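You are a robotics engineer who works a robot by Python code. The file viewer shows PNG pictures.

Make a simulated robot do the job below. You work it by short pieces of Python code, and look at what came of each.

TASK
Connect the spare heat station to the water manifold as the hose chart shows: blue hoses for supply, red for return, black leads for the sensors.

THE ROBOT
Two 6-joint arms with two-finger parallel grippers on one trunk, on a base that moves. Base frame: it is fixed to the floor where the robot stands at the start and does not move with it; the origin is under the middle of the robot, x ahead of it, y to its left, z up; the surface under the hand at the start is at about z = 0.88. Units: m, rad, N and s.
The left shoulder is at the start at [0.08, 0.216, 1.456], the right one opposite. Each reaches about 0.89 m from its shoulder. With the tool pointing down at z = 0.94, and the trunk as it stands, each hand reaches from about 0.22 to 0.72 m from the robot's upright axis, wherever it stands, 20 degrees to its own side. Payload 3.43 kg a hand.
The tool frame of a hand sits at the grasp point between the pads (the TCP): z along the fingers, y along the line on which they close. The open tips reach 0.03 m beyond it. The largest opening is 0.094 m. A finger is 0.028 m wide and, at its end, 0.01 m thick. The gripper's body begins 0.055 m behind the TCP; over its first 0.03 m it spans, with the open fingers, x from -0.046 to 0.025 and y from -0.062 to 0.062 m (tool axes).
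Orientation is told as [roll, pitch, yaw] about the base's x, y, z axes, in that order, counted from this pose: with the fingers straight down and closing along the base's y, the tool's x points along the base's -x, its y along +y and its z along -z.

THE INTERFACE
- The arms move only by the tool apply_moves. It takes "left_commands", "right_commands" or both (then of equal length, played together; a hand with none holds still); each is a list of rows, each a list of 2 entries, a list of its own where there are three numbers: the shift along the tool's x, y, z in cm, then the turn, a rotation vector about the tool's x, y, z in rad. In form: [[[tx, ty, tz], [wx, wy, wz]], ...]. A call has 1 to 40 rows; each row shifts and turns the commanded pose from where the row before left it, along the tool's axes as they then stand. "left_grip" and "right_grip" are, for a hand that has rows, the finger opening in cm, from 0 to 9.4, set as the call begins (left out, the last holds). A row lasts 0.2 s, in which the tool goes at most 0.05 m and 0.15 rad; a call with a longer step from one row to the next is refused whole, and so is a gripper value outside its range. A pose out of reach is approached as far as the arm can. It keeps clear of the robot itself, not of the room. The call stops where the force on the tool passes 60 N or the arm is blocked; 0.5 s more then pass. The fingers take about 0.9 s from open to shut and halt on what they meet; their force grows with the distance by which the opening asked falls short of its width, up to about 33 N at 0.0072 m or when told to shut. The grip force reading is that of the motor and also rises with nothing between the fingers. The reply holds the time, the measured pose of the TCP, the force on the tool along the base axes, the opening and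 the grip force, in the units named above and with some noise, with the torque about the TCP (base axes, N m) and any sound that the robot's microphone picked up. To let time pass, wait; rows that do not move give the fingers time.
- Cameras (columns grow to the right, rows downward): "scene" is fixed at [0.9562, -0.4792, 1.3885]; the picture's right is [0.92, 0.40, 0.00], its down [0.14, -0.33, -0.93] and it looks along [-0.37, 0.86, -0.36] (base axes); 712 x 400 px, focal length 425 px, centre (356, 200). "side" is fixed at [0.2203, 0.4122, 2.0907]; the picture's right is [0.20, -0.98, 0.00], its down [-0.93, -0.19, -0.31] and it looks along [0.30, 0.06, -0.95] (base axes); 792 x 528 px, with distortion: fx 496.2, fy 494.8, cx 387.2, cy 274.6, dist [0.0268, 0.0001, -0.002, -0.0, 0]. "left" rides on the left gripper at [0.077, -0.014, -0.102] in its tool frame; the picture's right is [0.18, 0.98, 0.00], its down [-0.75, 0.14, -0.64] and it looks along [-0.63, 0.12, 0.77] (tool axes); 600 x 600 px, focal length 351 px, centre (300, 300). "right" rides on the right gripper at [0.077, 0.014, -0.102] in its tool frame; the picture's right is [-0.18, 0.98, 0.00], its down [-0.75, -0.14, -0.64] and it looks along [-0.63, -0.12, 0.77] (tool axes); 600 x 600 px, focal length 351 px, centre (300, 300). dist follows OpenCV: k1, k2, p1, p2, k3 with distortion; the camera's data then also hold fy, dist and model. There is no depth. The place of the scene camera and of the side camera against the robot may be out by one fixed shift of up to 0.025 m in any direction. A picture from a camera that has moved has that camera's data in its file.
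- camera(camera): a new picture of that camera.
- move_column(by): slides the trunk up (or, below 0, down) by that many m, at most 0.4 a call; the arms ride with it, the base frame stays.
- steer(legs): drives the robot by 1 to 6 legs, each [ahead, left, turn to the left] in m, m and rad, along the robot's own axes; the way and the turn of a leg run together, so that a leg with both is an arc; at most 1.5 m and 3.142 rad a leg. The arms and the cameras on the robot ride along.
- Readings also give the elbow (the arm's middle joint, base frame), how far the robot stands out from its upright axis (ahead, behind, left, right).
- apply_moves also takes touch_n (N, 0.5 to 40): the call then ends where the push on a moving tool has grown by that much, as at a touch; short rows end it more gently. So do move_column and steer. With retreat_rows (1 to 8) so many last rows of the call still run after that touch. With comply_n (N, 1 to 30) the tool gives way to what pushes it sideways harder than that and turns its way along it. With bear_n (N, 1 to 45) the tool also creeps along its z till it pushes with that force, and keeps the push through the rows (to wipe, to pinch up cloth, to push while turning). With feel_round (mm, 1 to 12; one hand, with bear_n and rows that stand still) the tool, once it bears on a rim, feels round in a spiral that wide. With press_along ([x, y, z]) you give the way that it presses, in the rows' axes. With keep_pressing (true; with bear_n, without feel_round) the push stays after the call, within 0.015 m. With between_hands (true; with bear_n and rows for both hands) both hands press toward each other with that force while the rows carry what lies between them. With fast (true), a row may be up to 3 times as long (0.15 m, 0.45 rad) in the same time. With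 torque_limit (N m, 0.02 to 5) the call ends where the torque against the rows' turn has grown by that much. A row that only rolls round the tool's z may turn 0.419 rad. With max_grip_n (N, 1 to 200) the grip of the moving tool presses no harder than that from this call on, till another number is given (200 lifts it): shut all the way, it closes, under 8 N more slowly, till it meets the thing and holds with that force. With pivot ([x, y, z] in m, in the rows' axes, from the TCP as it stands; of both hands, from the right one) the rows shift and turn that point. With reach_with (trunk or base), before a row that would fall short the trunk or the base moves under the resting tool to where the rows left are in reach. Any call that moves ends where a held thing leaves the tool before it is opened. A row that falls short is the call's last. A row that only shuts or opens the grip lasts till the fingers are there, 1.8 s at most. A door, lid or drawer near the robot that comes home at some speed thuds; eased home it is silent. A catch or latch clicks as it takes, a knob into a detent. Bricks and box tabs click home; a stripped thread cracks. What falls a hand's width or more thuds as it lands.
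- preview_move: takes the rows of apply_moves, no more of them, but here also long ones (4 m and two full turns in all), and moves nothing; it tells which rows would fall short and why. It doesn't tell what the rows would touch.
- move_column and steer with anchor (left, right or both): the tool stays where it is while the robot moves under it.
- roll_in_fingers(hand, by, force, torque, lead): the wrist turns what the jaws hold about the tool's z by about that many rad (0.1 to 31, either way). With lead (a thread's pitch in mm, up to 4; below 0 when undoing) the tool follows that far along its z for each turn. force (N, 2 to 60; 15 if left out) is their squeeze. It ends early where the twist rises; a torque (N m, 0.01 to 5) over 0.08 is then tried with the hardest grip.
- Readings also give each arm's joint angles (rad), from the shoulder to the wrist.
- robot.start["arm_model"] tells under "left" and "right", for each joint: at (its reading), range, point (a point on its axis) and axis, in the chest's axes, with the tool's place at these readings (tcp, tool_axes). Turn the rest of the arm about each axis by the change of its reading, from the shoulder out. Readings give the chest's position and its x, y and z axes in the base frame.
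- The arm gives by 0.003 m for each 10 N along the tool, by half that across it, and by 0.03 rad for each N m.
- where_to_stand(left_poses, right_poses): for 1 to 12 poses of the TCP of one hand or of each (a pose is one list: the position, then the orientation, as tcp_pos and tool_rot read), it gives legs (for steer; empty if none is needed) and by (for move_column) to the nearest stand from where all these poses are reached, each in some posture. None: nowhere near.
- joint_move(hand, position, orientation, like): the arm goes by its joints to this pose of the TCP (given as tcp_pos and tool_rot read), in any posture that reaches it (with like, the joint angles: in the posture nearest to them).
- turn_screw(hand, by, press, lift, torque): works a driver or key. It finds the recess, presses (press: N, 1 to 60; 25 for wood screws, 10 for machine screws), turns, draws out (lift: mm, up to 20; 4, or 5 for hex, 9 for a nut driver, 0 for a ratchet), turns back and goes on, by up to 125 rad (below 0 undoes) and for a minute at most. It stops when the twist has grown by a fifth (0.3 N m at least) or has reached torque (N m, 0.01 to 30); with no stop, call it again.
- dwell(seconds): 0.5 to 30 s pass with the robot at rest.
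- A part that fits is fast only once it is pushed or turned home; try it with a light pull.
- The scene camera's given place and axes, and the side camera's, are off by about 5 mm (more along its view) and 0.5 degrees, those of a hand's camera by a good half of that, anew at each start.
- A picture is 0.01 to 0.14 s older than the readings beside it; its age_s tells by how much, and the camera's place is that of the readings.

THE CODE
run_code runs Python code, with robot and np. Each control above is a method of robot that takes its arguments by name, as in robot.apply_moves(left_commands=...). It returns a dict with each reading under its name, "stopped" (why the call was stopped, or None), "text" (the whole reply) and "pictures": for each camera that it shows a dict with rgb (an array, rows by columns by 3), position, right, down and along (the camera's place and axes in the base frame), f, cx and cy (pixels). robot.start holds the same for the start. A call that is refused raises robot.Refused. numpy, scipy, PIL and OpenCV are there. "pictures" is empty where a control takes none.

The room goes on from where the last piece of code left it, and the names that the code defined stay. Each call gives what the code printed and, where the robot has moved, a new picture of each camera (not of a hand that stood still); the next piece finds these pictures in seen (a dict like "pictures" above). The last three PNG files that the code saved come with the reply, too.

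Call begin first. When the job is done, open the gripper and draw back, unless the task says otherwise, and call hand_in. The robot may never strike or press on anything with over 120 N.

Request:
begin()

```text
The code runs in /workdir/runs/start0.
time_s: 0.0
left_tcp_pos: [0.3452, 0.508, 1.0003]
left_tool_rot: [0.002, -0.001, -0.002]
left_force: [-0.3, -0.4, 0.3]
left_moment: [0.01, 0.01, 0.01]
left_width: 0.0941
left_gripper_force: 0.0
left_joint angles: [0.833, 0.152, 0.0, 1.857, 0.0, -2.009, -0.834]
left_elbow: [0.1417, 0.2825, 1.1052]
right_tcp_pos: [0.531, 0.056, 1.0]
right_tool_rot: [0.001, -0.001, -0.001]
right_force: [-0.2, 0.1, 0.1]
right_moment: [0.02, -0.04, 0.0]
right_width: 0.0939
right_gripper_force: 0.1
right_joint angles: [-0.543, 0.513, 0.0, 1.319, 0.0, -1.833, 0.543]
right_elbow: [0.2575, -0.1066, 1.1605]
trunk travel left (down, up): [-0.788, 0.052]
robot x, y, heading: [-0.0025, -0.0014, -0.003]
stands out: [0.583, 0.332, 0.57, 0.311]
chest position: [-0.0008, 0.0, 1.4567]
chest axes: [[1.0, 0.0, -0.0002], [0.0, 1.0, -0.0001], [0.0002, 0.0001, 1.0]]
at 0 s; pictures: scene, right, left, side
```

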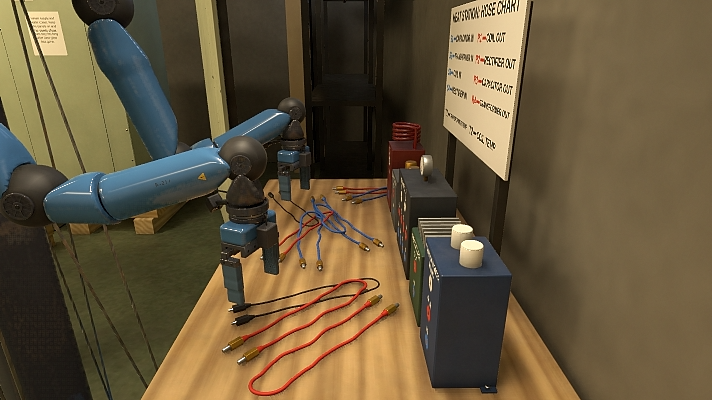

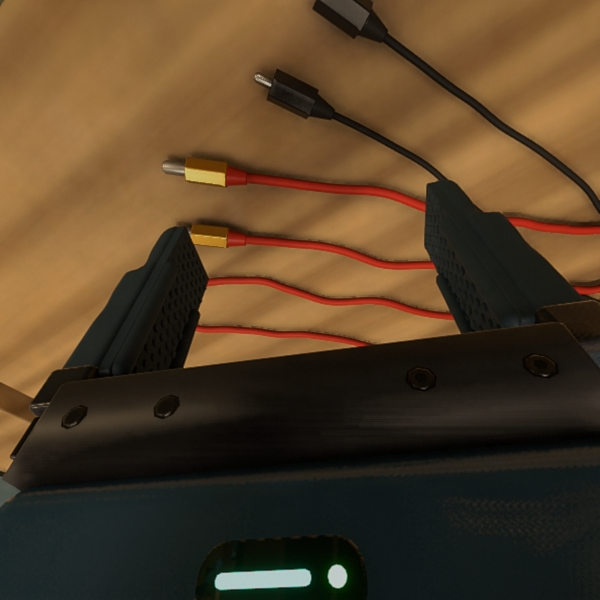

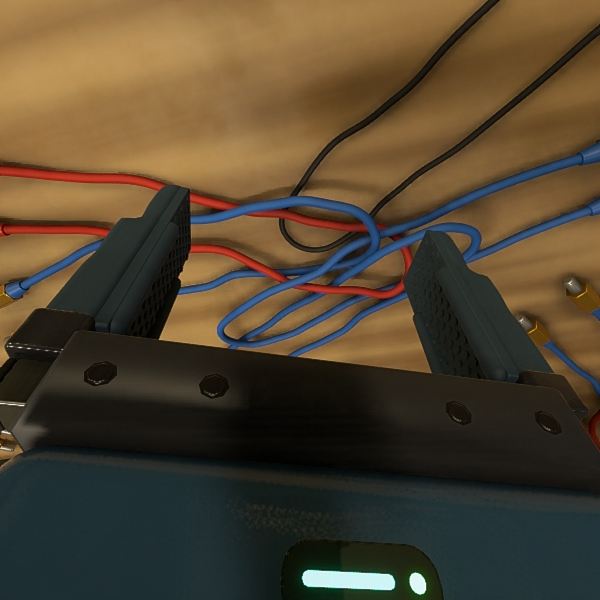

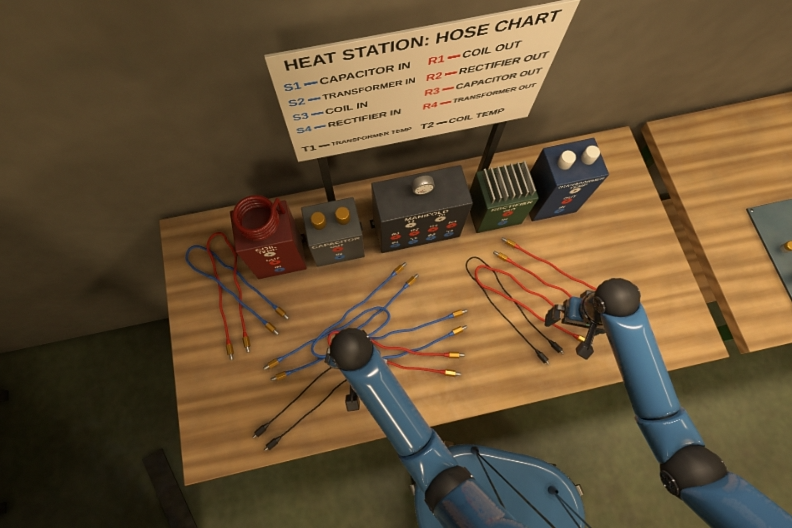

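```python
import cv2, os
from PIL import Image
S=robot.start
print(S.keys())
for k,v in S['pictures'].items():
    print(k,{a:(b if a!='rgb' else b.shape) for a,b in v.items()})
print(S['arm_model'])
def save(img,name,box=None,scale=1):
    im=img
    if box is not None:
        x0,y0,x1,y1=box; im=im[y0:y1,x0:x1]
    if scale!=1:
        im=cv2.resize(im,None,fx=scale,fy=scale,interpolation=cv2.INTER_CUBIC)
    Image.fromarray(np.ascontiguousarray(im).astype(np.uint8)).save(name)
side=S['pictures']['side']['rgb']
save(side,'a.png',(220,0,620,290),3.5)
save(side,'b.png',(160,210,620,480),3)
save(S['pictures']['scene']['rgb'],'c.png',(200,100,540,400),3.5)
```

```text
dict_keys(['stopped', 'text', 'time_s', 'left_tcp_pos', 'left_tool_rot', 'left_force', 'left_moment', 'left_width', 'left_gripper_force', 'left_joint angles', 'left_elbow', 'right_tcp_pos', 'right_tool_rot', 'right_force', 'right_moment', 'right_width', 'right_gripper_force', 'right_joint angles', 'right_elbow', 'trunk travel left (down, up)', 'robot x, y, heading', 'stands out', 'chest position', 'chest axes', 'pictures', 'arm_model'])
scene {'position': array([ 0.9562, -0.4792,  1.3885]), 'right': array([0.9178, 0.3971, 0.    ]), 'down': array([ 0.1412, -0.3264, -0.9346]), 'along': array([-0.3711,  0.8578, -0.3556]), 'f': 425.1, 'cx': 356.0, 'cy': 200.0, 'age_s': 0.029, 'rgb': (400, 712, 3)}
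right {'position': array([0.454 , 0.072 , 1.1017]), 'right': array([ 1.836e-01,  9.830e-01, -3.000e-04]), 'down': array([ 0.7543, -0.1407,  0.6413]), 'along': array([ 0.6304, -0.118 , -0.7673]), 'f': 351.1, 'cx': 300.0, 'cy': 300.0, 'age_s': 0.042, 'rgb': (600, 600, 3)}
left {'position': array([0.2671, 0.4949, 1.1004]), 'right': array([-0.1817,  0.9833,  0.0021]), 'down': array([0.7543, 0.1381, 0.6418]), 'along': array([ 0.6308,  0.1182, -0.7668]), 'f': 351.1, 'cx': 300.0, 'cy': 300.0, 'age_s': 0.03, 'rgb': (600, 600, 3)}
side {'position': array([0.2203, 0.4122, 2.0907]), 'right': array([ 0.1973, -0.9803,  0.    ]), 'down': array([-0.9333, -0.1878, -0.306 ]), 'along': array([ 0.3   ,  0.0604, -0.952 ]), 'f': 496.2, 'cx': 387.2, 'cy': 274.6, 'fy': 494.8, 'dist': array([ 0.0268,  0.0001, -0.002 , -0.    ,  0.    ]), 'model': 'radial', 'age_s': 0.034, 'rgb': (528, 792, 3)}
{'left': {'at': [0.83322, 0.15237, 0.0, 1.8572, -0.0007, -2.00887, -0.83479], 'range': [[-1.8675, 1.8675], [-1.15192, 2.16421], [0.0, 0.0], [0.03491, 2.56563], [-2.86234, 2.86234], [-2.00713, 2.00713], [-3.00197, 3.00197]], 'point': [[0.0797, 0.2154, 0.1021], [0.0797, 0.2155, 0.0003], [0.0908, 0.2277, -0.1072], [0.1414, 0.2833, -0.3524], [0.2138, 0.363, -0.3427], [0.3452, 0.5077, -0.2509], [0.3452, 0.5078, -0.3209]], 'axis': [[-0.0002, -0.0001, 1.0], [0.7401, -0.6724, 0.0001], [0.0, 0.0, 0.0], [0.7401, -0.6724, 0.0001], [-0.6087, -0.67, -0.425], [0.7404, -0.6722, -0.0006], [-0.0002, -0.0011, 1.0]], 'slides': [False, False, False, False, False, False, False], 'tcp': [0.3453, 0.5079, -0.4559], 'tool_axes': [[-1.0, 0.0012, -0.0002], [0.0012, 1.0, 0.0011], [0.0002, 0.0011, -1.0]]}, 'right': {'at': [-0.54192, 0.5126, 0.0, 1.31964, 0.0, -1.83225, 0.5421], 'range': [[-1.8675, 1.8675], [-1.15192, 2.16421], [0.0,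 0.0], [0.03491, 2.56563], [-2.86234, 2.86234], [-2.00713, 2.00713], [-3.00197, 3.00197]], 'point': [[0.0797, -0.2158, 0.1021], [0.0797, -0.2158, 0.0002], [0.1254, -0.1883, -0.0945], [0.2597, -0.1074, -0.2975], [0.352, -0.0519, -0.3069], [0.5307, 0.0557, -0.2511], [0.5307, 0.0557, -0.3211]], 'axis': [[0.0002, 0.0001, -1.0], [0.5159, -0.8567, 0.0], [0.0, 0.0, 0.0], [0.5159, -0.8567, 0.0], [0.8275, 0.4983, 0.2587], [0.5158, -0.8567, 0.0001], [0.0002, 0.0, -1.0]], 'slides': [False, False, False, False, False, False, False], 'tcp': [0.5307, 0.0558, -0.4561], 'tool_axes': [[-1.0, 0.0, -0.0002], [0.0, 1.0, 0.0], [0.0002, 0.0, -1.0]]}}
at 0 s; pictures: a.png, b.png, c.png
```

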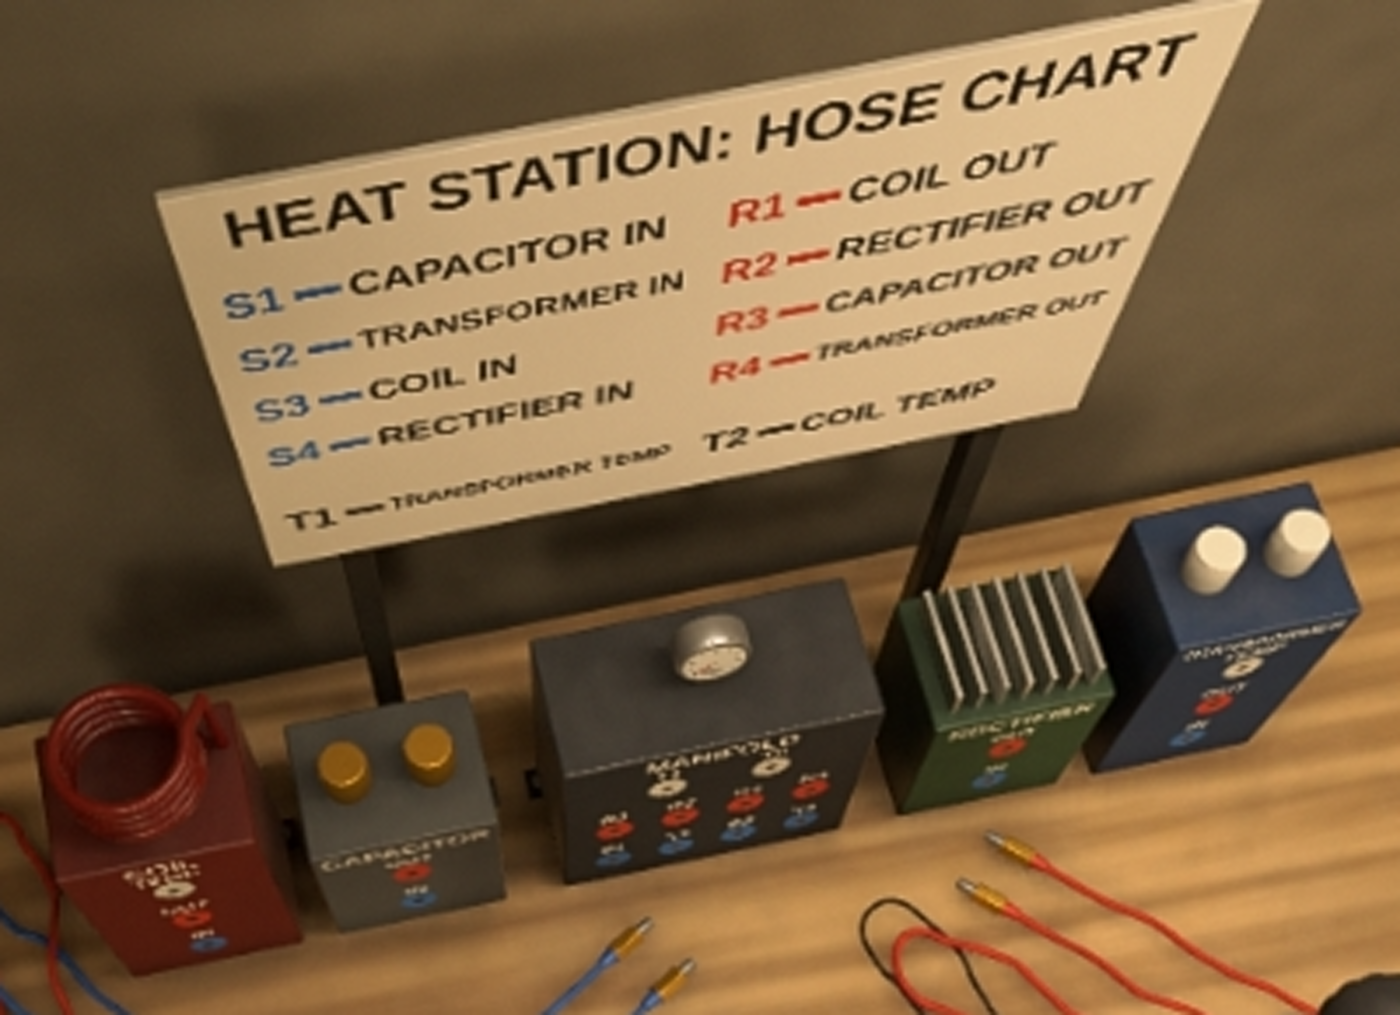

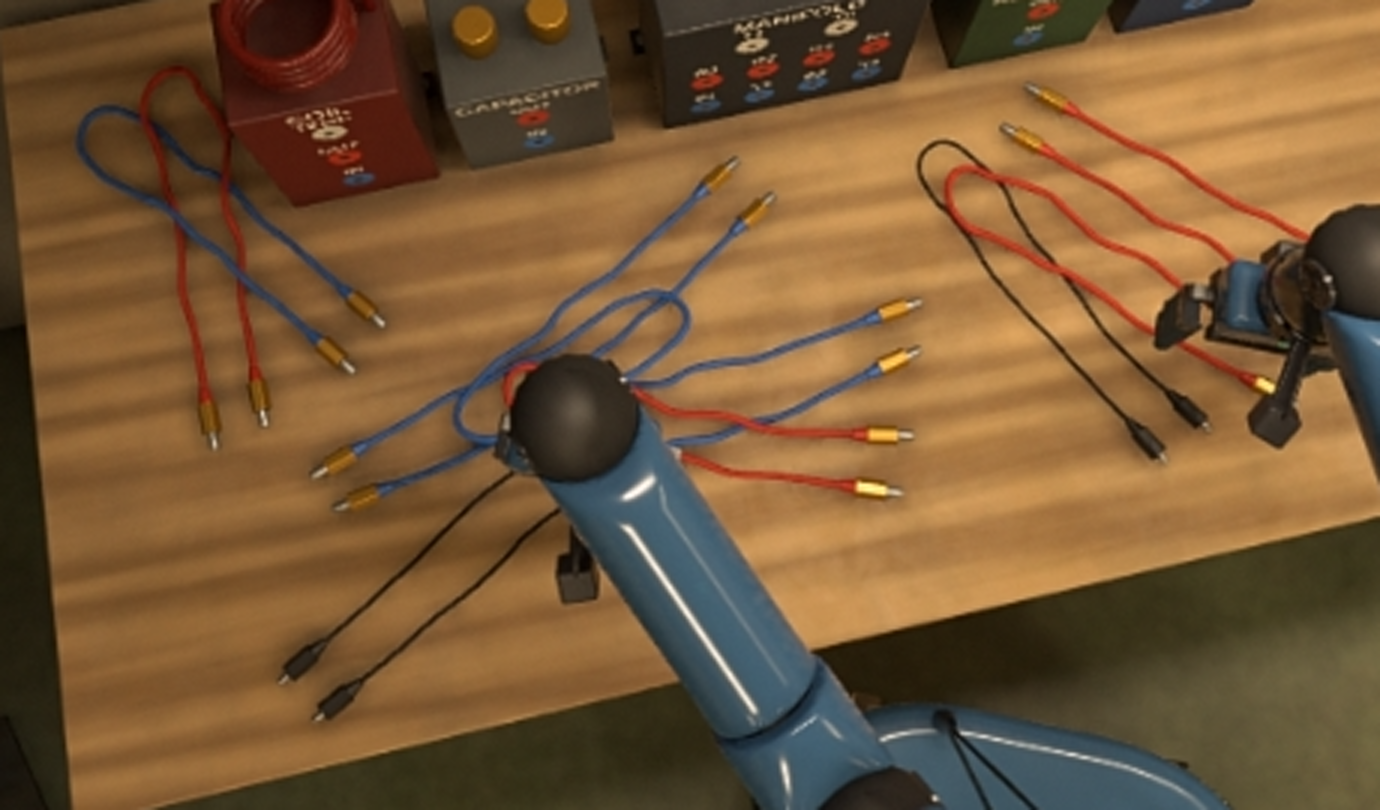

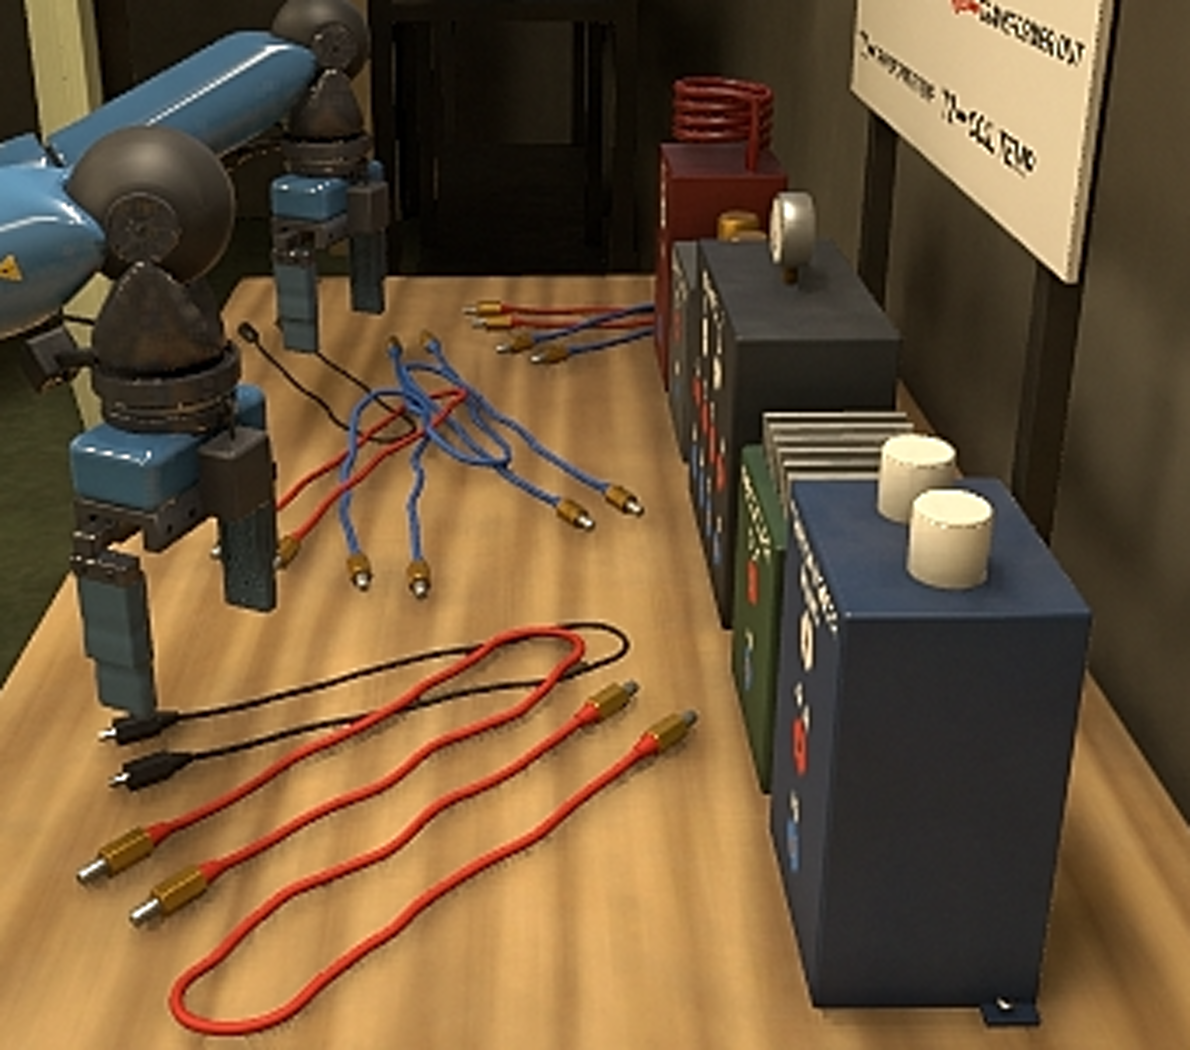

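```python
from scipy.spatial.transform import Rotation as Rot
np.set_printoptions(precision=4,suppress=True,linewidth=160)
def ray(c,u,v):
    f=c['f']; fy=c.get('fy',f)
    if 'dist' in c:
        K=np.array([[f,0,c['cx']],[0,fy,c['cy']],[0,0,1.]])
        x,y=cv2.undistortPoints(np.array([[[u,v]]],float),K,np.array(c['dist'],float))[0,0]
    else:
        x=(u-c['cx'])/f; y=(v-c['cy'])/fy
    d=np.array(c['along'])+x*np.array(c['right'])+y*np.array(c['down'])
    return np.array(c['position'],float),d/np.linalg.norm(d)
def hit(c,u,v,val,ax=2):
    o,d=ray(c,u,v); return o+d*(val-o[ax])/d[ax]
def proj(c,p):
    q=np.array(p,float)-c['position']
    x=q@c['right']/(q@c['along']); y=q@c['down']/(q@c['along'])
    if 'dist' in c:
        k1,k2,p1,p2,k3=c['dist']; r2=x*x+y*y; s=1+k1*r2+k2*r2*r2
        x,y=x*s+2*p1*x*y+p2*(r2+2*x*x), y*s+p1*(r2+2*y*y)+2*p2*x*y
    return np.array([c['cx']+c['f']*x,c['cy']+c.get('fy',c['f'])*y])
def tri(rays):
    A=np.zeros((3,3));b=np.zeros(3)
    for o,d in rays:
        P=np.eye(3)-np.outer(d,d);A+=P;b+=P@o
    p=np.linalg.solve(A,b)
    return p,[float(np.linalg.norm(np.cross(p-o,d))) for o,d in rays]
sd=S['pictures']['side']; sc=S['pictures']['scene']
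A=lambda u,v:(220+u/3.5,v/3.5)
B=lambda u,v:(160+u/3,210+v/3)
for n,uv in dict(coilL=A(135,975),coilR=A(302,942),capL=A(340,930),capR=A(505,898),manL=A(565,884),manR=A(838,830),recL=A(900,812),recR=A(1068,780),trL=A(1097,772),trR=A(1248,742),tabFL=(185,485),tabFR=(728,357),tabBL=(160,221),tabBR=(630,127)).items():
    print(n,hit(sd,*uv,0.88))
for n,uv in dict(r1a=B(208,415),r1b=B(258,393),b1a=B(335,353),b1b=B(364,305),b2a=B(338,462),b2b=B(362,498),k1a=B(302,660),k1b=B(338,700),b3a=B(718,176),b3b=B(755,211),b4a=B(893,310),b4b=B(893,360),r2a=B(882,434),r2b=B(871,488),r3a=B(1050,98),r3b=B(1025,140),k2a=B(1147,442),k2b=B(1189,410)).items():
    print(n,hit(sd,*uv,0.888))
```

```text
coilL [0.5264 0.8086 0.88  ]
coilR [0.5752 0.6958 0.88  ]
capL [0.5898 0.6707 0.88  ]
capR [0.6384 0.557  0.88  ]
manL [0.658  0.5156 0.88  ]
manR [0.7406 0.3236 0.88  ]
recL [0.7642 0.2802 0.88  ]
recR [0.8149 0.1598 0.88  ]
trL [0.8257 0.1392 0.88  ]
trR [0.8725 0.0301 0.88  ]
tabFL [0.0251 0.8349 0.88  ]
tabFR [ 0.5577 -0.3554  0.88  ]
tabBL [0.629  1.1058 0.88  ]
tabBR [ 1.1625 -0.0925  0.88  ]
r1a [0.339  0.8263 0.888 ]
r1b [0.3642 0.792  0.888 ]
b1a [0.4084 0.7397 0.888 ]
b1b [0.4522 0.7271 0.888 ]
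b2a [0.323  0.7136 0.888 ]
b2b [0.2992 0.6873 0.888 ]
k1a [0.1713 0.7    0.888 ]
k1b [0.1486 0.6651 0.888 ]
b3a [0.6211 0.4613 0.888 ]
b3b [0.5965 0.4246 0.888 ]
b4a [0.5345 0.297  0.888 ]
b4b [0.4928 0.2905 0.888 ]
r2a [0.4311 0.2898 0.888 ]
r2b [0.3867 0.2917 0.888 ]
r3a [0.7475 0.1934 0.888 ]
r3b [0.7049 0.2095 0.888 ]
k2a [0.4669 0.0805 0.888 ]
k2b [0.4994 0.0501 0.888 ]
at 0 s; pictures: none, as the robot has not moved
```

```python
import time
R0=np.diag([-1.,1,-1])
TH=np.radians(24.1)
def setT(th):
    global TH,TM
    TH=th; TM=Rot.from_euler('z',th).as_matrix()
setT(TH)
W=lambda p:TM@np.array(p,float)      # table frame -> base
Tt=lambda p:TM.T@np.array(p,float)   # base -> table frame
def rot2R(r): return Rot.from_euler('xyz',r).as_matrix()@R0
def R2rot(R): return Rot.from_matrix(R@R0.T).as_euler('xyz')
last=dict(S)
def upd(r):
    global last
    last={**last,**{k:v for k,v in r.items() if k!='pictures'}}
    return r
def pose(h): return np.array(last[h+'_tcp_pos'],float),rot2R(last[h+'_tool_rot'])
def ori(yaw,tilt,roll=0):
    # yaw (deg, table frame) of the forward (-x tool) direction, tilt (deg) of fingers toward forward
    return Rot.from_euler('z',TH+np.radians(yaw)).as_matrix()@Rot.from_euler('x',np.radians(roll)).as_matrix()@Rot.from_euler('y',-np.radians(tilt)).as_matrix()@R0
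def rows_to(p,R,wps,step=0.03,astep=0.12):
    rows=[]
    for (q,Q) in wps:
        if Q is None: Q=R
        rv=Rot.from_matrix(R.T@Q).as_rotvec()
        n=int(max(1,np.ceil(np.linalg.norm(q-p)/step),np.ceil(np.linalg.norm(rv)/astep)))
        dp=(q-p)/n; dR=Rot.from_rotvec(rv/n).as_matrix()
        for i in range(n):
            rows.append([(R.T@dp*100).tolist(),(rv/n).tolist()]); R=R@dR
        p=q;R=Q
    return rows
Z=[[0,0,0],[0,0,0]]
def st(h):
    p,R=pose(h); f=TM.T@(-R[:,0]); z=TM.T@R[:,2]; y=TM.T@R[:,1]
    yaw=np.degrees(np.arctan2(-y[0],y[1]))
    tilt=np.degrees(np.arctan2(f[2],-z[2]))
    print(f"{h} T{Tt(p)} yaw {yaw:.1f} tilt {tilt:.1f} F{Tt(last[h+'_force']).round(1)} w {last[h+'_width']} gf {last[h+'_gripper_force']} q {last[h+'_joint angles']} t {last['time_s']} stop {last['stopped']}")
def rows_call(h,rows,grip=None,**kw):
    r=None
    for i in range(0,len(rows),40):
        a={h+'_commands':rows[i:i+40]}
        if grip is not None: a[h+'_grip']=grip
        r=upd(robot.apply_moves(**a,**kw))
        if r['stopped']: print('STOP',r['stopped']); break
    return r
def go(h,wps,grip=None,step=0.03,astep=0.12,**kw):
    p,R=pose(h)
    wps=[(W(q),Q) for q,Q in wps]
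    r=rows_call(h,rows_to(p,R,wps,step,astep),grip,**kw)
    e=np.linalg.norm(pose(h)[0]-wps[-1][0])
    if e>0.004 and not r['stopped']: print('SHORT',e,r['text'][:400])
    return r
def prev(h,wps):
    p,R=pose(h)
    r=robot.preview_move(**{h+'_commands':rows_to(p,R,[(W(q),Q) for q,Q in wps],1,1)})
    return r['text']
r=upd(robot.apply_moves(left_commands=[[[0,0,-3],[0,0,0]]]*3,right_commands=[[[0,0,-3],[0,0,0]]]*3))
print(r['text'])
r=upd(robot.steer(legs=[[0,0,float(TH+0.003)]]))
print(r['text']); print(r.keys())
st('left');st('right')
```

```text
time_s: 0.7
left_tcp_pos: [0.3457, 0.5083, 1.0011]
left_tool_rot: [0.0, -0.001, -0.002]
left_force: [-0.9, 0.5, 0.0]
left_moment: [-0.03, 0.01, 0.01]
left_width: 0.0941
left_gripper_force: 0.0
left_joint angles: [0.833, 0.155, 0.0, 1.859, 0.0, -2.014, -0.834]
left_elbow: [0.1426, 0.2864, 1.1049]
left hand out of reach, approached as far as the arm can: row 1 (row 1: joint 5 at its end (1 is at the shoulder); short by 0.028 m and 0.0 rad)
right_tcp_pos: [0.5324, 0.0552, 1.0297]
right_tool_rot: [0.001, -0.001, -0.001]
right_force: [0.4, 0.1, 0.3]
right_moment: [-0.02, -0.01, 0.01]
right_width: 0.0939
right_gripper_force: 0.0
right_joint angles: [-0.541, 0.531, 0.0, 1.386, 0.0, -1.916, 0.541]
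right_elbow: [0.2639, -0.1062, 1.161]
left joints allow a turn about the tool's z of: [2.094, -3.84]
right joints allow a turn about the tool's z of: [2.443, -3.491]
trunk travel left (down, up): [-0.788, 0.052]
robot x, y, heading: [-0.0025, -0.0014, -0.003]
stands out: [0.584, 0.332, 0.57, 0.311]
chest position: [-0.001, 0.0, 1.4567]
chest axes: [[1.0, 0.0, 0.0], [0.0, 1.0, -0.0001], [0.0, 0.0001, 1.0]]
time_s: 2.6
left_tcp_pos: [0.1057, 0.6049, 1.0009]
left_tool_rot: [0.0, 0.0, 0.426]
left_force: [-0.2, -0.2, 0.5]
left_moment: [-0.01, 0.0, 0.01]
left_width: 0.0941
left_gripper_force: 0.0
left_joint angles: [0.833, 0.155, 0.0, 1.859, 0.0, -2.012, -0.834]
left_elbow: [0.0119, 0.3182, 1.1035]
right_tcp_pos: [0.4618, 0.2701, 1.0292]
right_tool_rot: [0.0, 0.0, 0.426]
right_force: [-0.2, 0.7, 0.7]
right_moment: [-0.01, 0.0, 0.0]
right_width: 0.0939
right_gripper_force: 0.1
right_joint angles: [-0.541, 0.531, 0.0, 1.384, 0.0, -1.916, 0.541]
right_elbow: [0.2847, 0.0119, 1.1632]
trunk travel left (down, up): [-0.788, 0.052]
robot x, y, heading: [-0.0034, 0.0012, 0.428]
stands out: [0.584, 0.381, 0.57, 0.365]
chest position: [-0.0, -0.0002, 1.4564]
chest axes: [[0.9102, 0.4143, -0.0005], [-0.4143, 0.9102, 0.0006], [0.0007, -0.0003, 1.0]]
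dict_keys(['stopped', 'text', 'time_s', 'left_tcp_pos', 'left_tool_rot', 'left_force', 'left_moment', 'left_width', 'left_gripper_force', 'left_joint angles', 'left_elbow', 'right_tcp_pos', 'right_tool_rot', 'right_force', 'right_moment', 'right_width', 'right_gripper_force', 'right_joint angles', 'right_elbow', 'trunk travel left (down, up)', 'robot x, y, heading', 'stands out', 'chest position', 'chest axes', 'pictures'])
left T[0.3435 0.509  1.0009] yaw 0.3 tilt 0.0 F[-0.3 -0.1  0.5] w 0.0941 gf 0.0 q [0.833, 0.155, 0.0, 1.859, 0.0, -2.012, -0.834] t 2.6 stop None
right T[0.5318 0.058  1.0292] yaw 0.3 tilt 0.0 F[0.1 0.7 0.7] w 0.0939 gf 0.1 q [-0.541, 0.531, 0.0, 1.384, 0.0, -1.916, 0.541] t 2.6 stop None
at 3 s; pictures: scene, right, left, side
```

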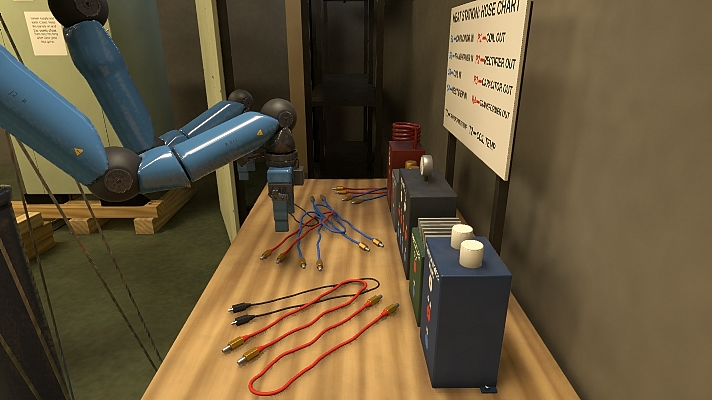

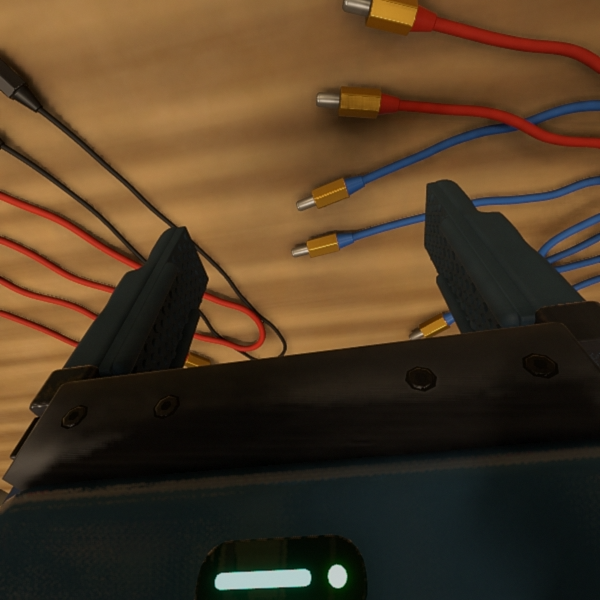

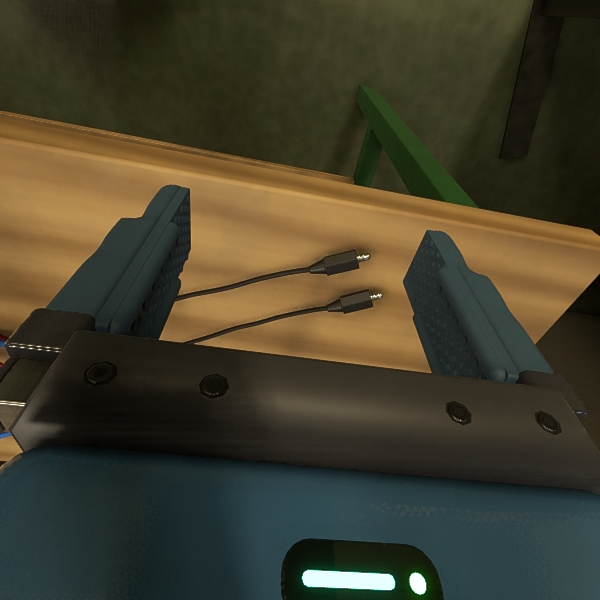

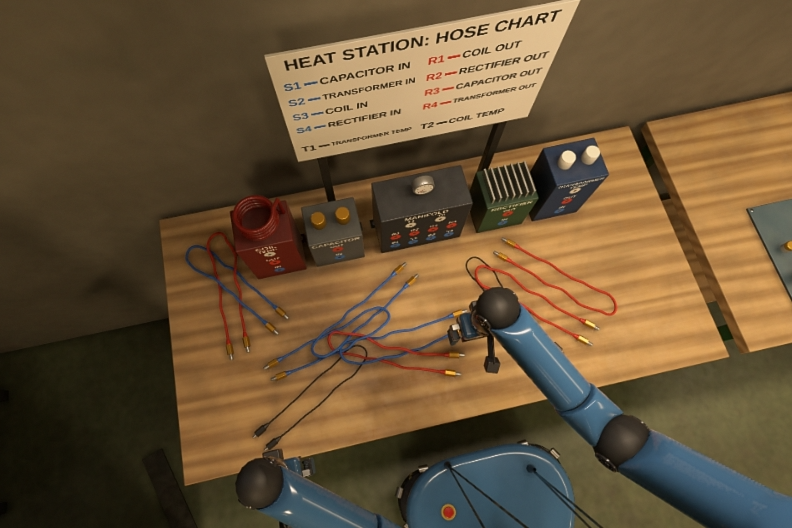

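```python
side0=seen['side']
save(side0['rgb'],'a.png',(170,220,490,460),4.5)
r=upd(robot.move_column(by=0.04))
r=upd(robot.steer(legs=[[0.08,0.10,0]]))
print(r['text'])
st('left');st('right')
```

```text
time_s: 5.6
left_tcp_pos: [0.136, 0.7333, 1.0397]
left_tool_rot: [0.0, 0.003, 0.427]
left_force: [-1.0, 0.6, 0.5]
left_moment: [0.0, 0.0, 0.0]
left_width: 0.0941
left_gripper_force: 0.0
left_joint angles: [0.833, 0.157, 0.0, 1.861, 0.0, -2.018, -0.834]
left_elbow: [0.0467, 0.4426, 1.1427]
right_tcp_pos: [0.4929, 0.3987, 1.0694]
right_tool_rot: [-0.002, 0.001, 0.428]
right_force: [0.3, 0.7, 0.2]
right_moment: [-0.01, -0.01, -0.02]
right_width: 0.0939
right_gripper_force: 0.1
right_joint angles: [-0.541, 0.532, 0.0, 1.386, 0.0, -1.918, 0.541]
right_elbow: [0.3167, 0.1417, 1.2017]
trunk travel left (down, up): [-0.826, 0.014]
robot x, y, heading: [0.0352, 0.1271, 0.431]
stands out: [0.585, 0.41, 0.572, 0.345]
chest position: [0.0325, 0.1283, 1.4946]
chest axes: [[0.9094, 0.4159, -0.0012], [-0.416, 0.9094, -0.0014], [0.0005, 0.0018, 1.0]]
left T[0.4236 0.6138 1.0397] yaw 0.4 tilt -0.2 F[-0.7  1.   0.5] w 0.0941 gf 0.0 q [0.833, 0.157, 0.0, 1.861, 0.0, -2.018, -0.834] t 5.6 stop None
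right T[0.6127 0.1627 1.0694] yaw 0.4 tilt -0.1 F[0.6 0.5 0.2] w 0.0939 gf 0.1 q [-0.541, 0.532, 0.0, 1.386, 0.0, -1.918, 0.541] t 5.6 stop None
at 6 s; pictures: scene, right, left, side, a.png
```

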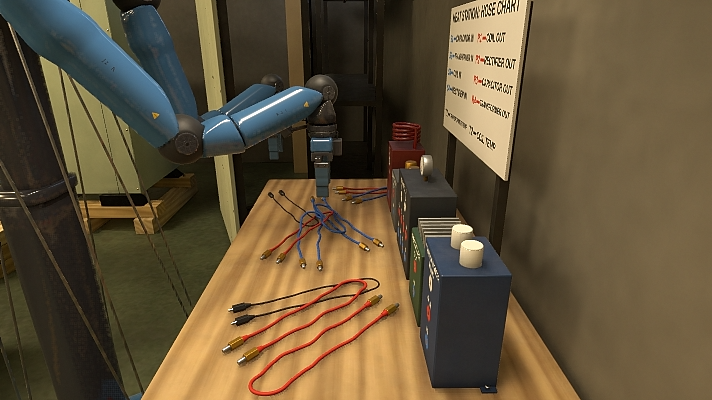

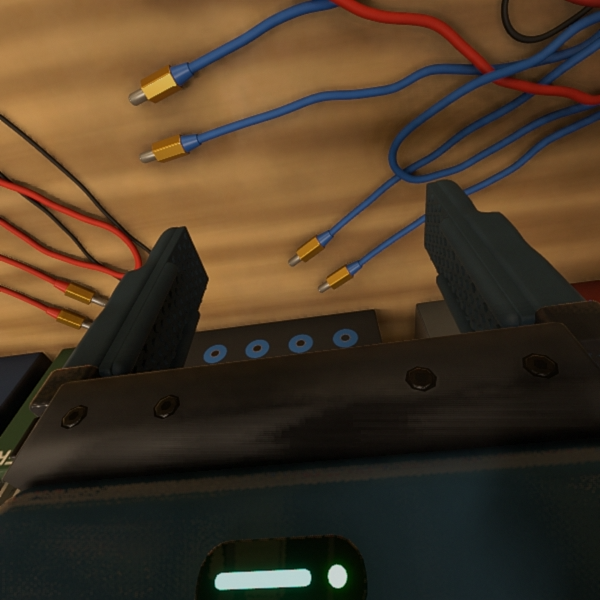

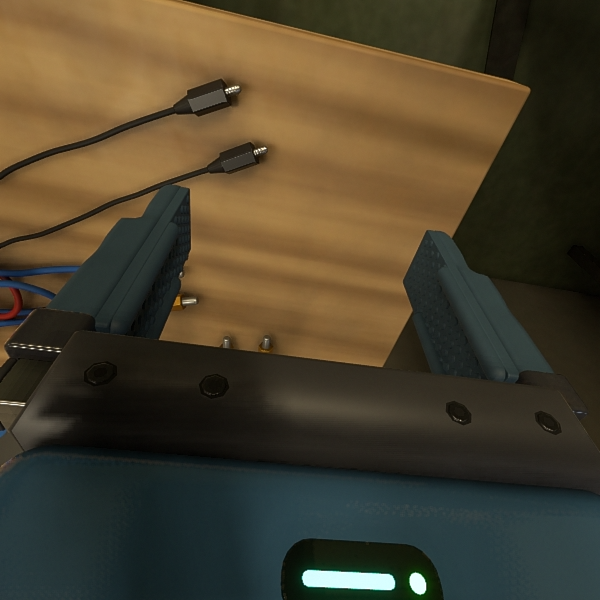

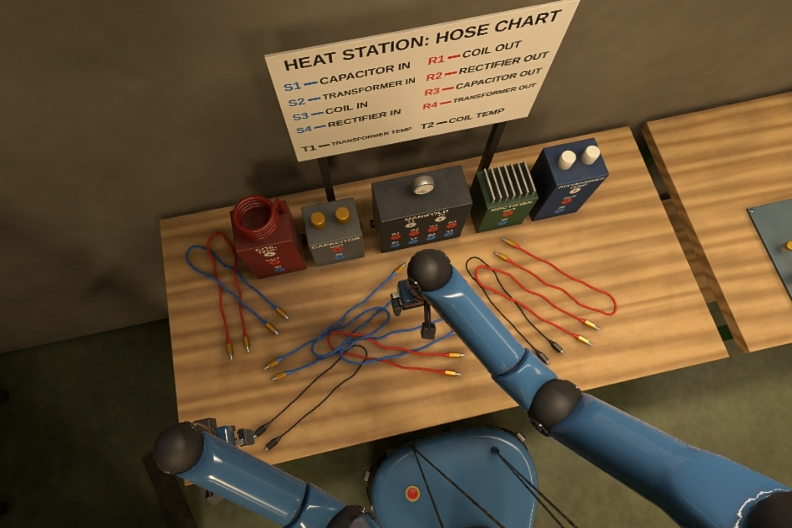

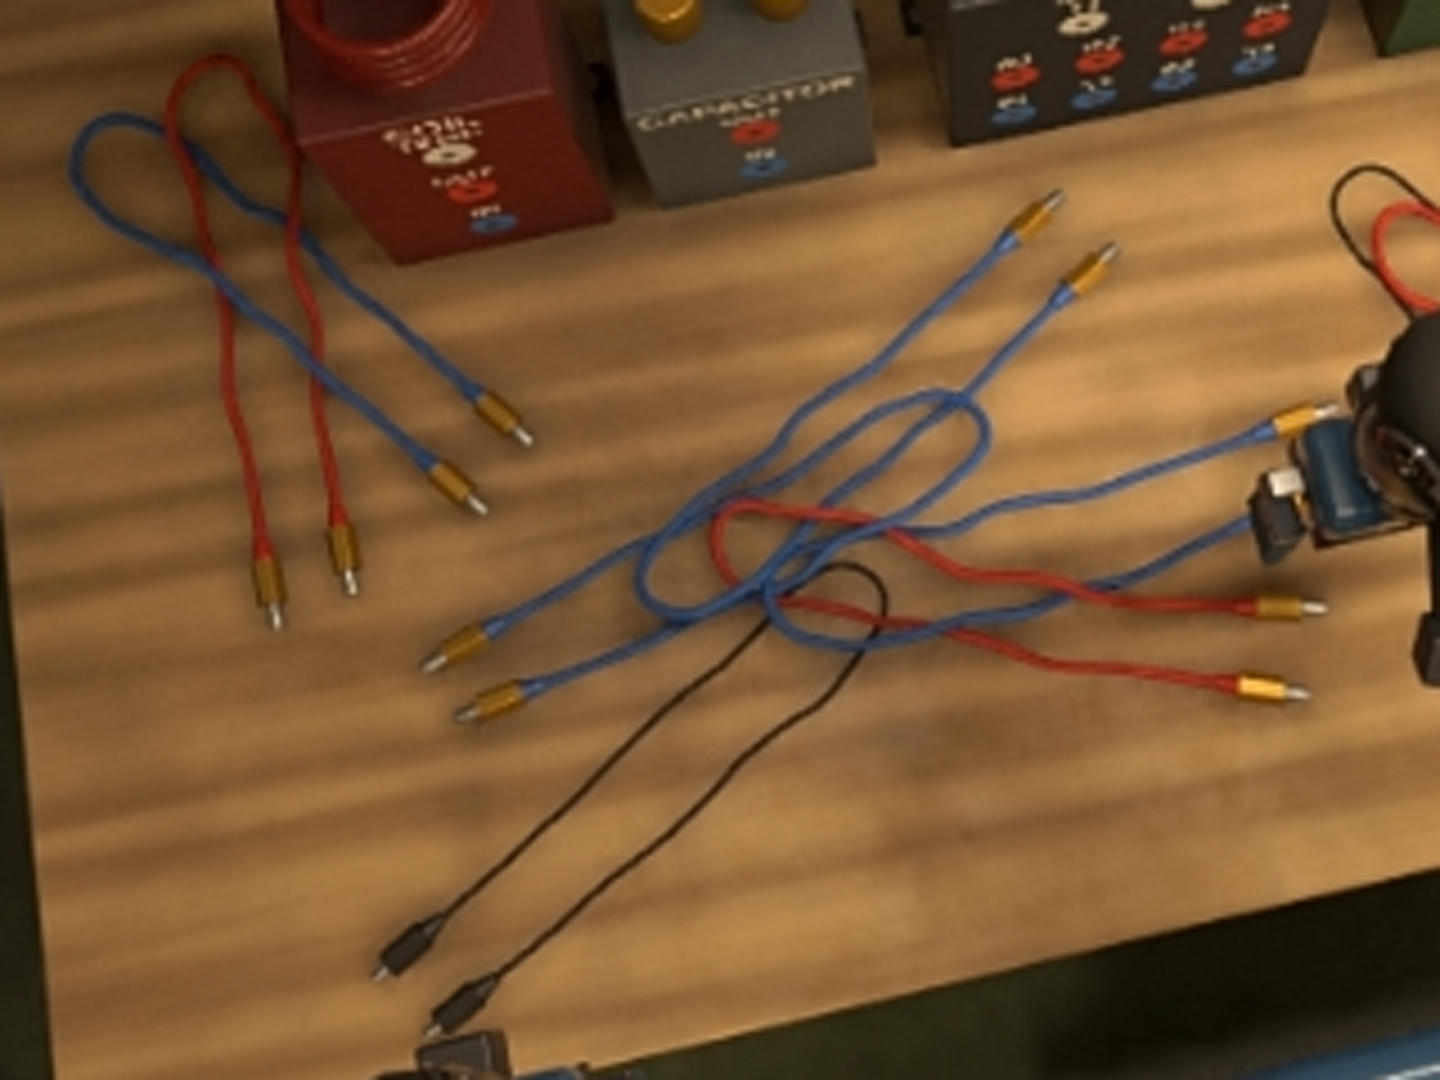

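```python
def cam(h):
    c=robot.camera(camera=h)
    upd(c)
    p=dict(c['pictures'][h])
    if h in('left','right'):
        p['tp'],p['tR']=pose(h); p['h']=h
    return p
def up(c): return np.ascontiguousarray(c['rgb'][::-1,::-1])
print(prev('right',[((0.68,0.097,1.07),ori(0,55))]))
go('right',[((0.68,0.097,1.07),ori(0,55))])
st('right')
c=robot.camera(camera='right'); print(c.keys())
V={}
V['m1']=cam('right')
save(up(V['m1']),'a.png',(100,200,500,600),2.5)
```

```text
every row is in reach
right T[0.6802 0.097  1.072 ] yaw 0.2 tilt 55.1 F[-0.3  0.9  0. ] w 0.0939 gf 0.0 q [-0.532, 0.15, 0.0, 1.682, -0.518, -1.011, 0.625] t 7.9 stop None
dict_keys(['stopped', 'text', 'taken', 'pictures'])
at 8 s; pictures: scene, right, side, a.png
```

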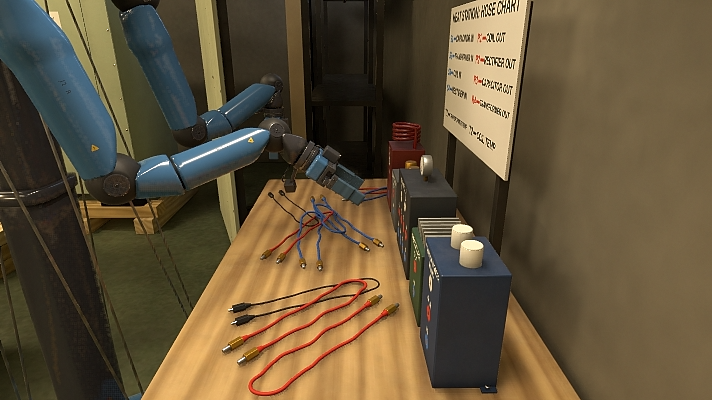

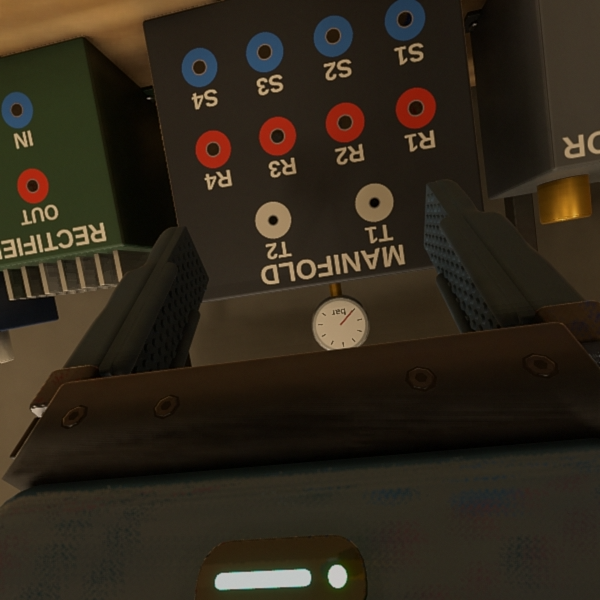

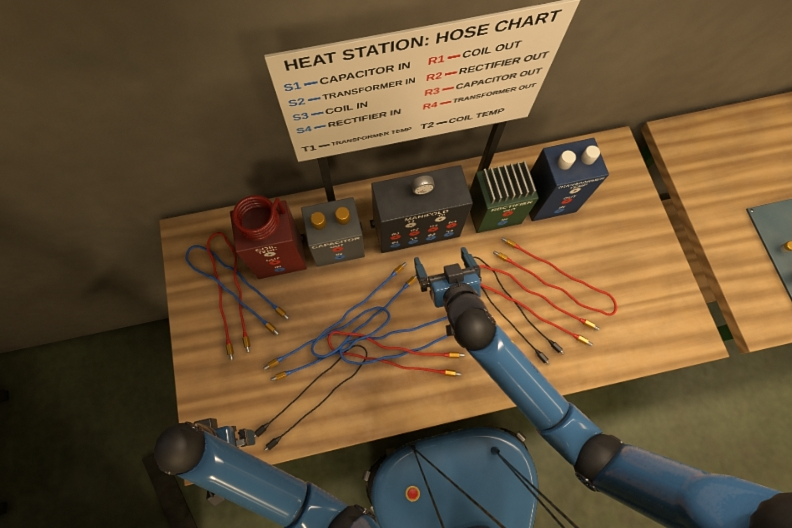

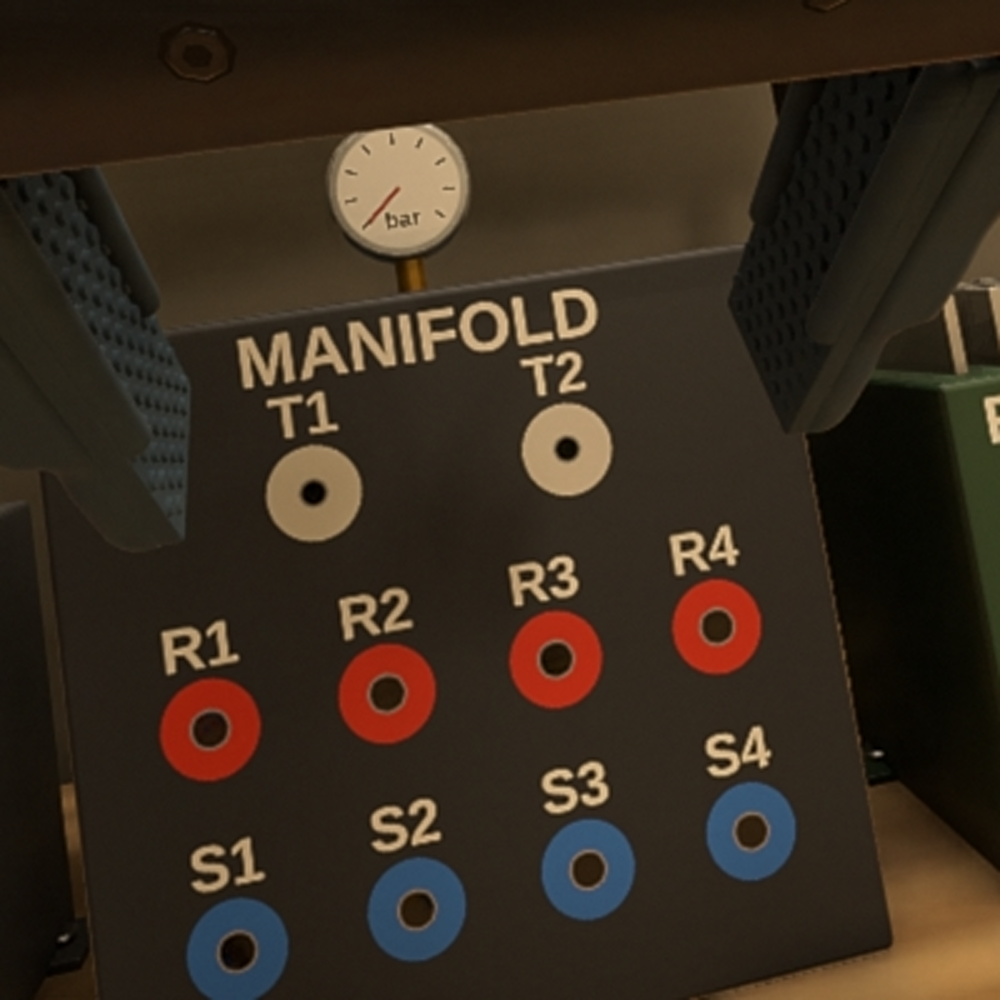

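```python
views=[((0.70,0.10,1.03),ori(0,45)),((0.70,0.14,1.02),ori(20,45)),((0.70,0.03,1.04),ori(-25,50)),((0.70,0.08,1.04),ori(0,50,25)),((0.70,0.08,1.04),ori(0,50,-20)),((0.73,0.10,1.01),ori(0,35)),((0.70,-0.10,1.04),ori(-10,50)),((0.70,-0.24,1.05),ori(0,50)),((0.70,-0.20,1.03),ori(-25,45)),((0.70,-0.16,1.04),ori(20,50))]
for i,w in enumerate(views):
    t=prev('right',[w])
    if 'every row' not in t: print(i,t); continue
    go('right',[w]); robot.dwell(seconds=0.5) and None
    upd(robot.dwell(seconds=0.5))
    V['r%d'%i]=cam('right'); st('right')
def mont(ims,name,n=4,s=0.6):
    ims=[cv2.resize(i,None,fx=s,fy=s,interpolation=cv2.INTER_AREA) for i in ims]
    while len(ims)%n: ims.append(np.zeros_like(ims[0]))
    save(np.vstack([np.hstack(ims[i:i+n]) for i in range(0,len(ims),n)]),name)
mont([up(V[k])[200:] for k in V if k[0]=='r'],'a.png')
```

```text
right T[0.6993 0.0996 1.0275] yaw -0.3 tilt 45.0 F[-0.3 -0.1 -0.8] w 0.0939 gf 0.0 q [-0.489, 0.255, 0.0, 1.491, -0.398, -1.059, 0.572] t 9.9 stop None
right T[0.6993 0.1401 1.0193] yaw 19.8 tilt 44.9 F[ 0.9  0.1 -0.8] w 0.0939 gf 0.0 q [-0.461, 0.264, 0.0, 1.457, -0.11, -0.944, 0.15] t 12.0 stop None
right T[0.702  0.028  1.0411] yaw -24.7 tilt 50.0 F[-0.1  0.1  0.8] w 0.0939 gf 0.1 q [-0.475, 0.257, 0.0, 1.492, -0.702, -1.213, 0.984] t 14.8 stop None
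right T[0.6998 0.0817 1.0411] yaw 0.1 tilt 49.9 F[-0.6 -1.1  0.1] w 0.0939 gf 0.1 q [-0.344, 0.136, 0.0, 1.611, -0.012, -0.801, 0.56] t 17.4 stop None
right T[0.6992 0.079  1.0377] yaw -0.5 tilt 50.1 F[-0.6 -0.5  0.3] w 0.0939 gf 0.1 q [-0.553, 0.26, 0.0, 1.454, -0.726, -1.119, 0.527] t 20.2 stop None
right T[0.7305 0.1007 1.01  ] yaw 0.4 tilt 34.9 F[0.  0.3 1. ] w 0.0939 gf 0.0 q [-0.433, 0.408, 0.0, 1.286, -0.269, -1.145, 0.478] t 22.5 stop None
right T[ 0.7001 -0.0985  1.0411] yaw -9.9 tilt 49.8 F[-0.   0.2 -0.2] w 0.0939 gf 0.0 q [-0.101, 0.086, 0.0, 1.716, -0.267, -0.969, 0.339] t 25.5 stop None
right T[ 0.6998 -0.2428  1.0497] yaw -0.2 tilt 50.4 F[-0.3  0.1 -0.5] w 0.0939 gf 0.0 q [0.335, 0.127, 0.0, 1.686, 0.3, -0.984, -0.38] t 28.1 stop None
right T[ 0.7006 -0.1984  1.0309] yaw -24.8 tilt 44.9 F[ 0.5  0.1 -0.8] w 0.0939 gf 0.1 q [0.07, 0.143, 0.0, 1.651, -0.297, -1.066, 0.419] t 30.3 stop None
right T[ 0.6981 -0.1602  1.0396] yaw 19.8 tilt 50.2 F[-0.5 -0.2  0. ] w 0.0939 gf 0.0 q [0.26, 0.127, 0.0, 1.656, 0.515, -1.065, -0.681] t 33.2 stop None
at 33 s; pictures: scene, right, side, a.png
```

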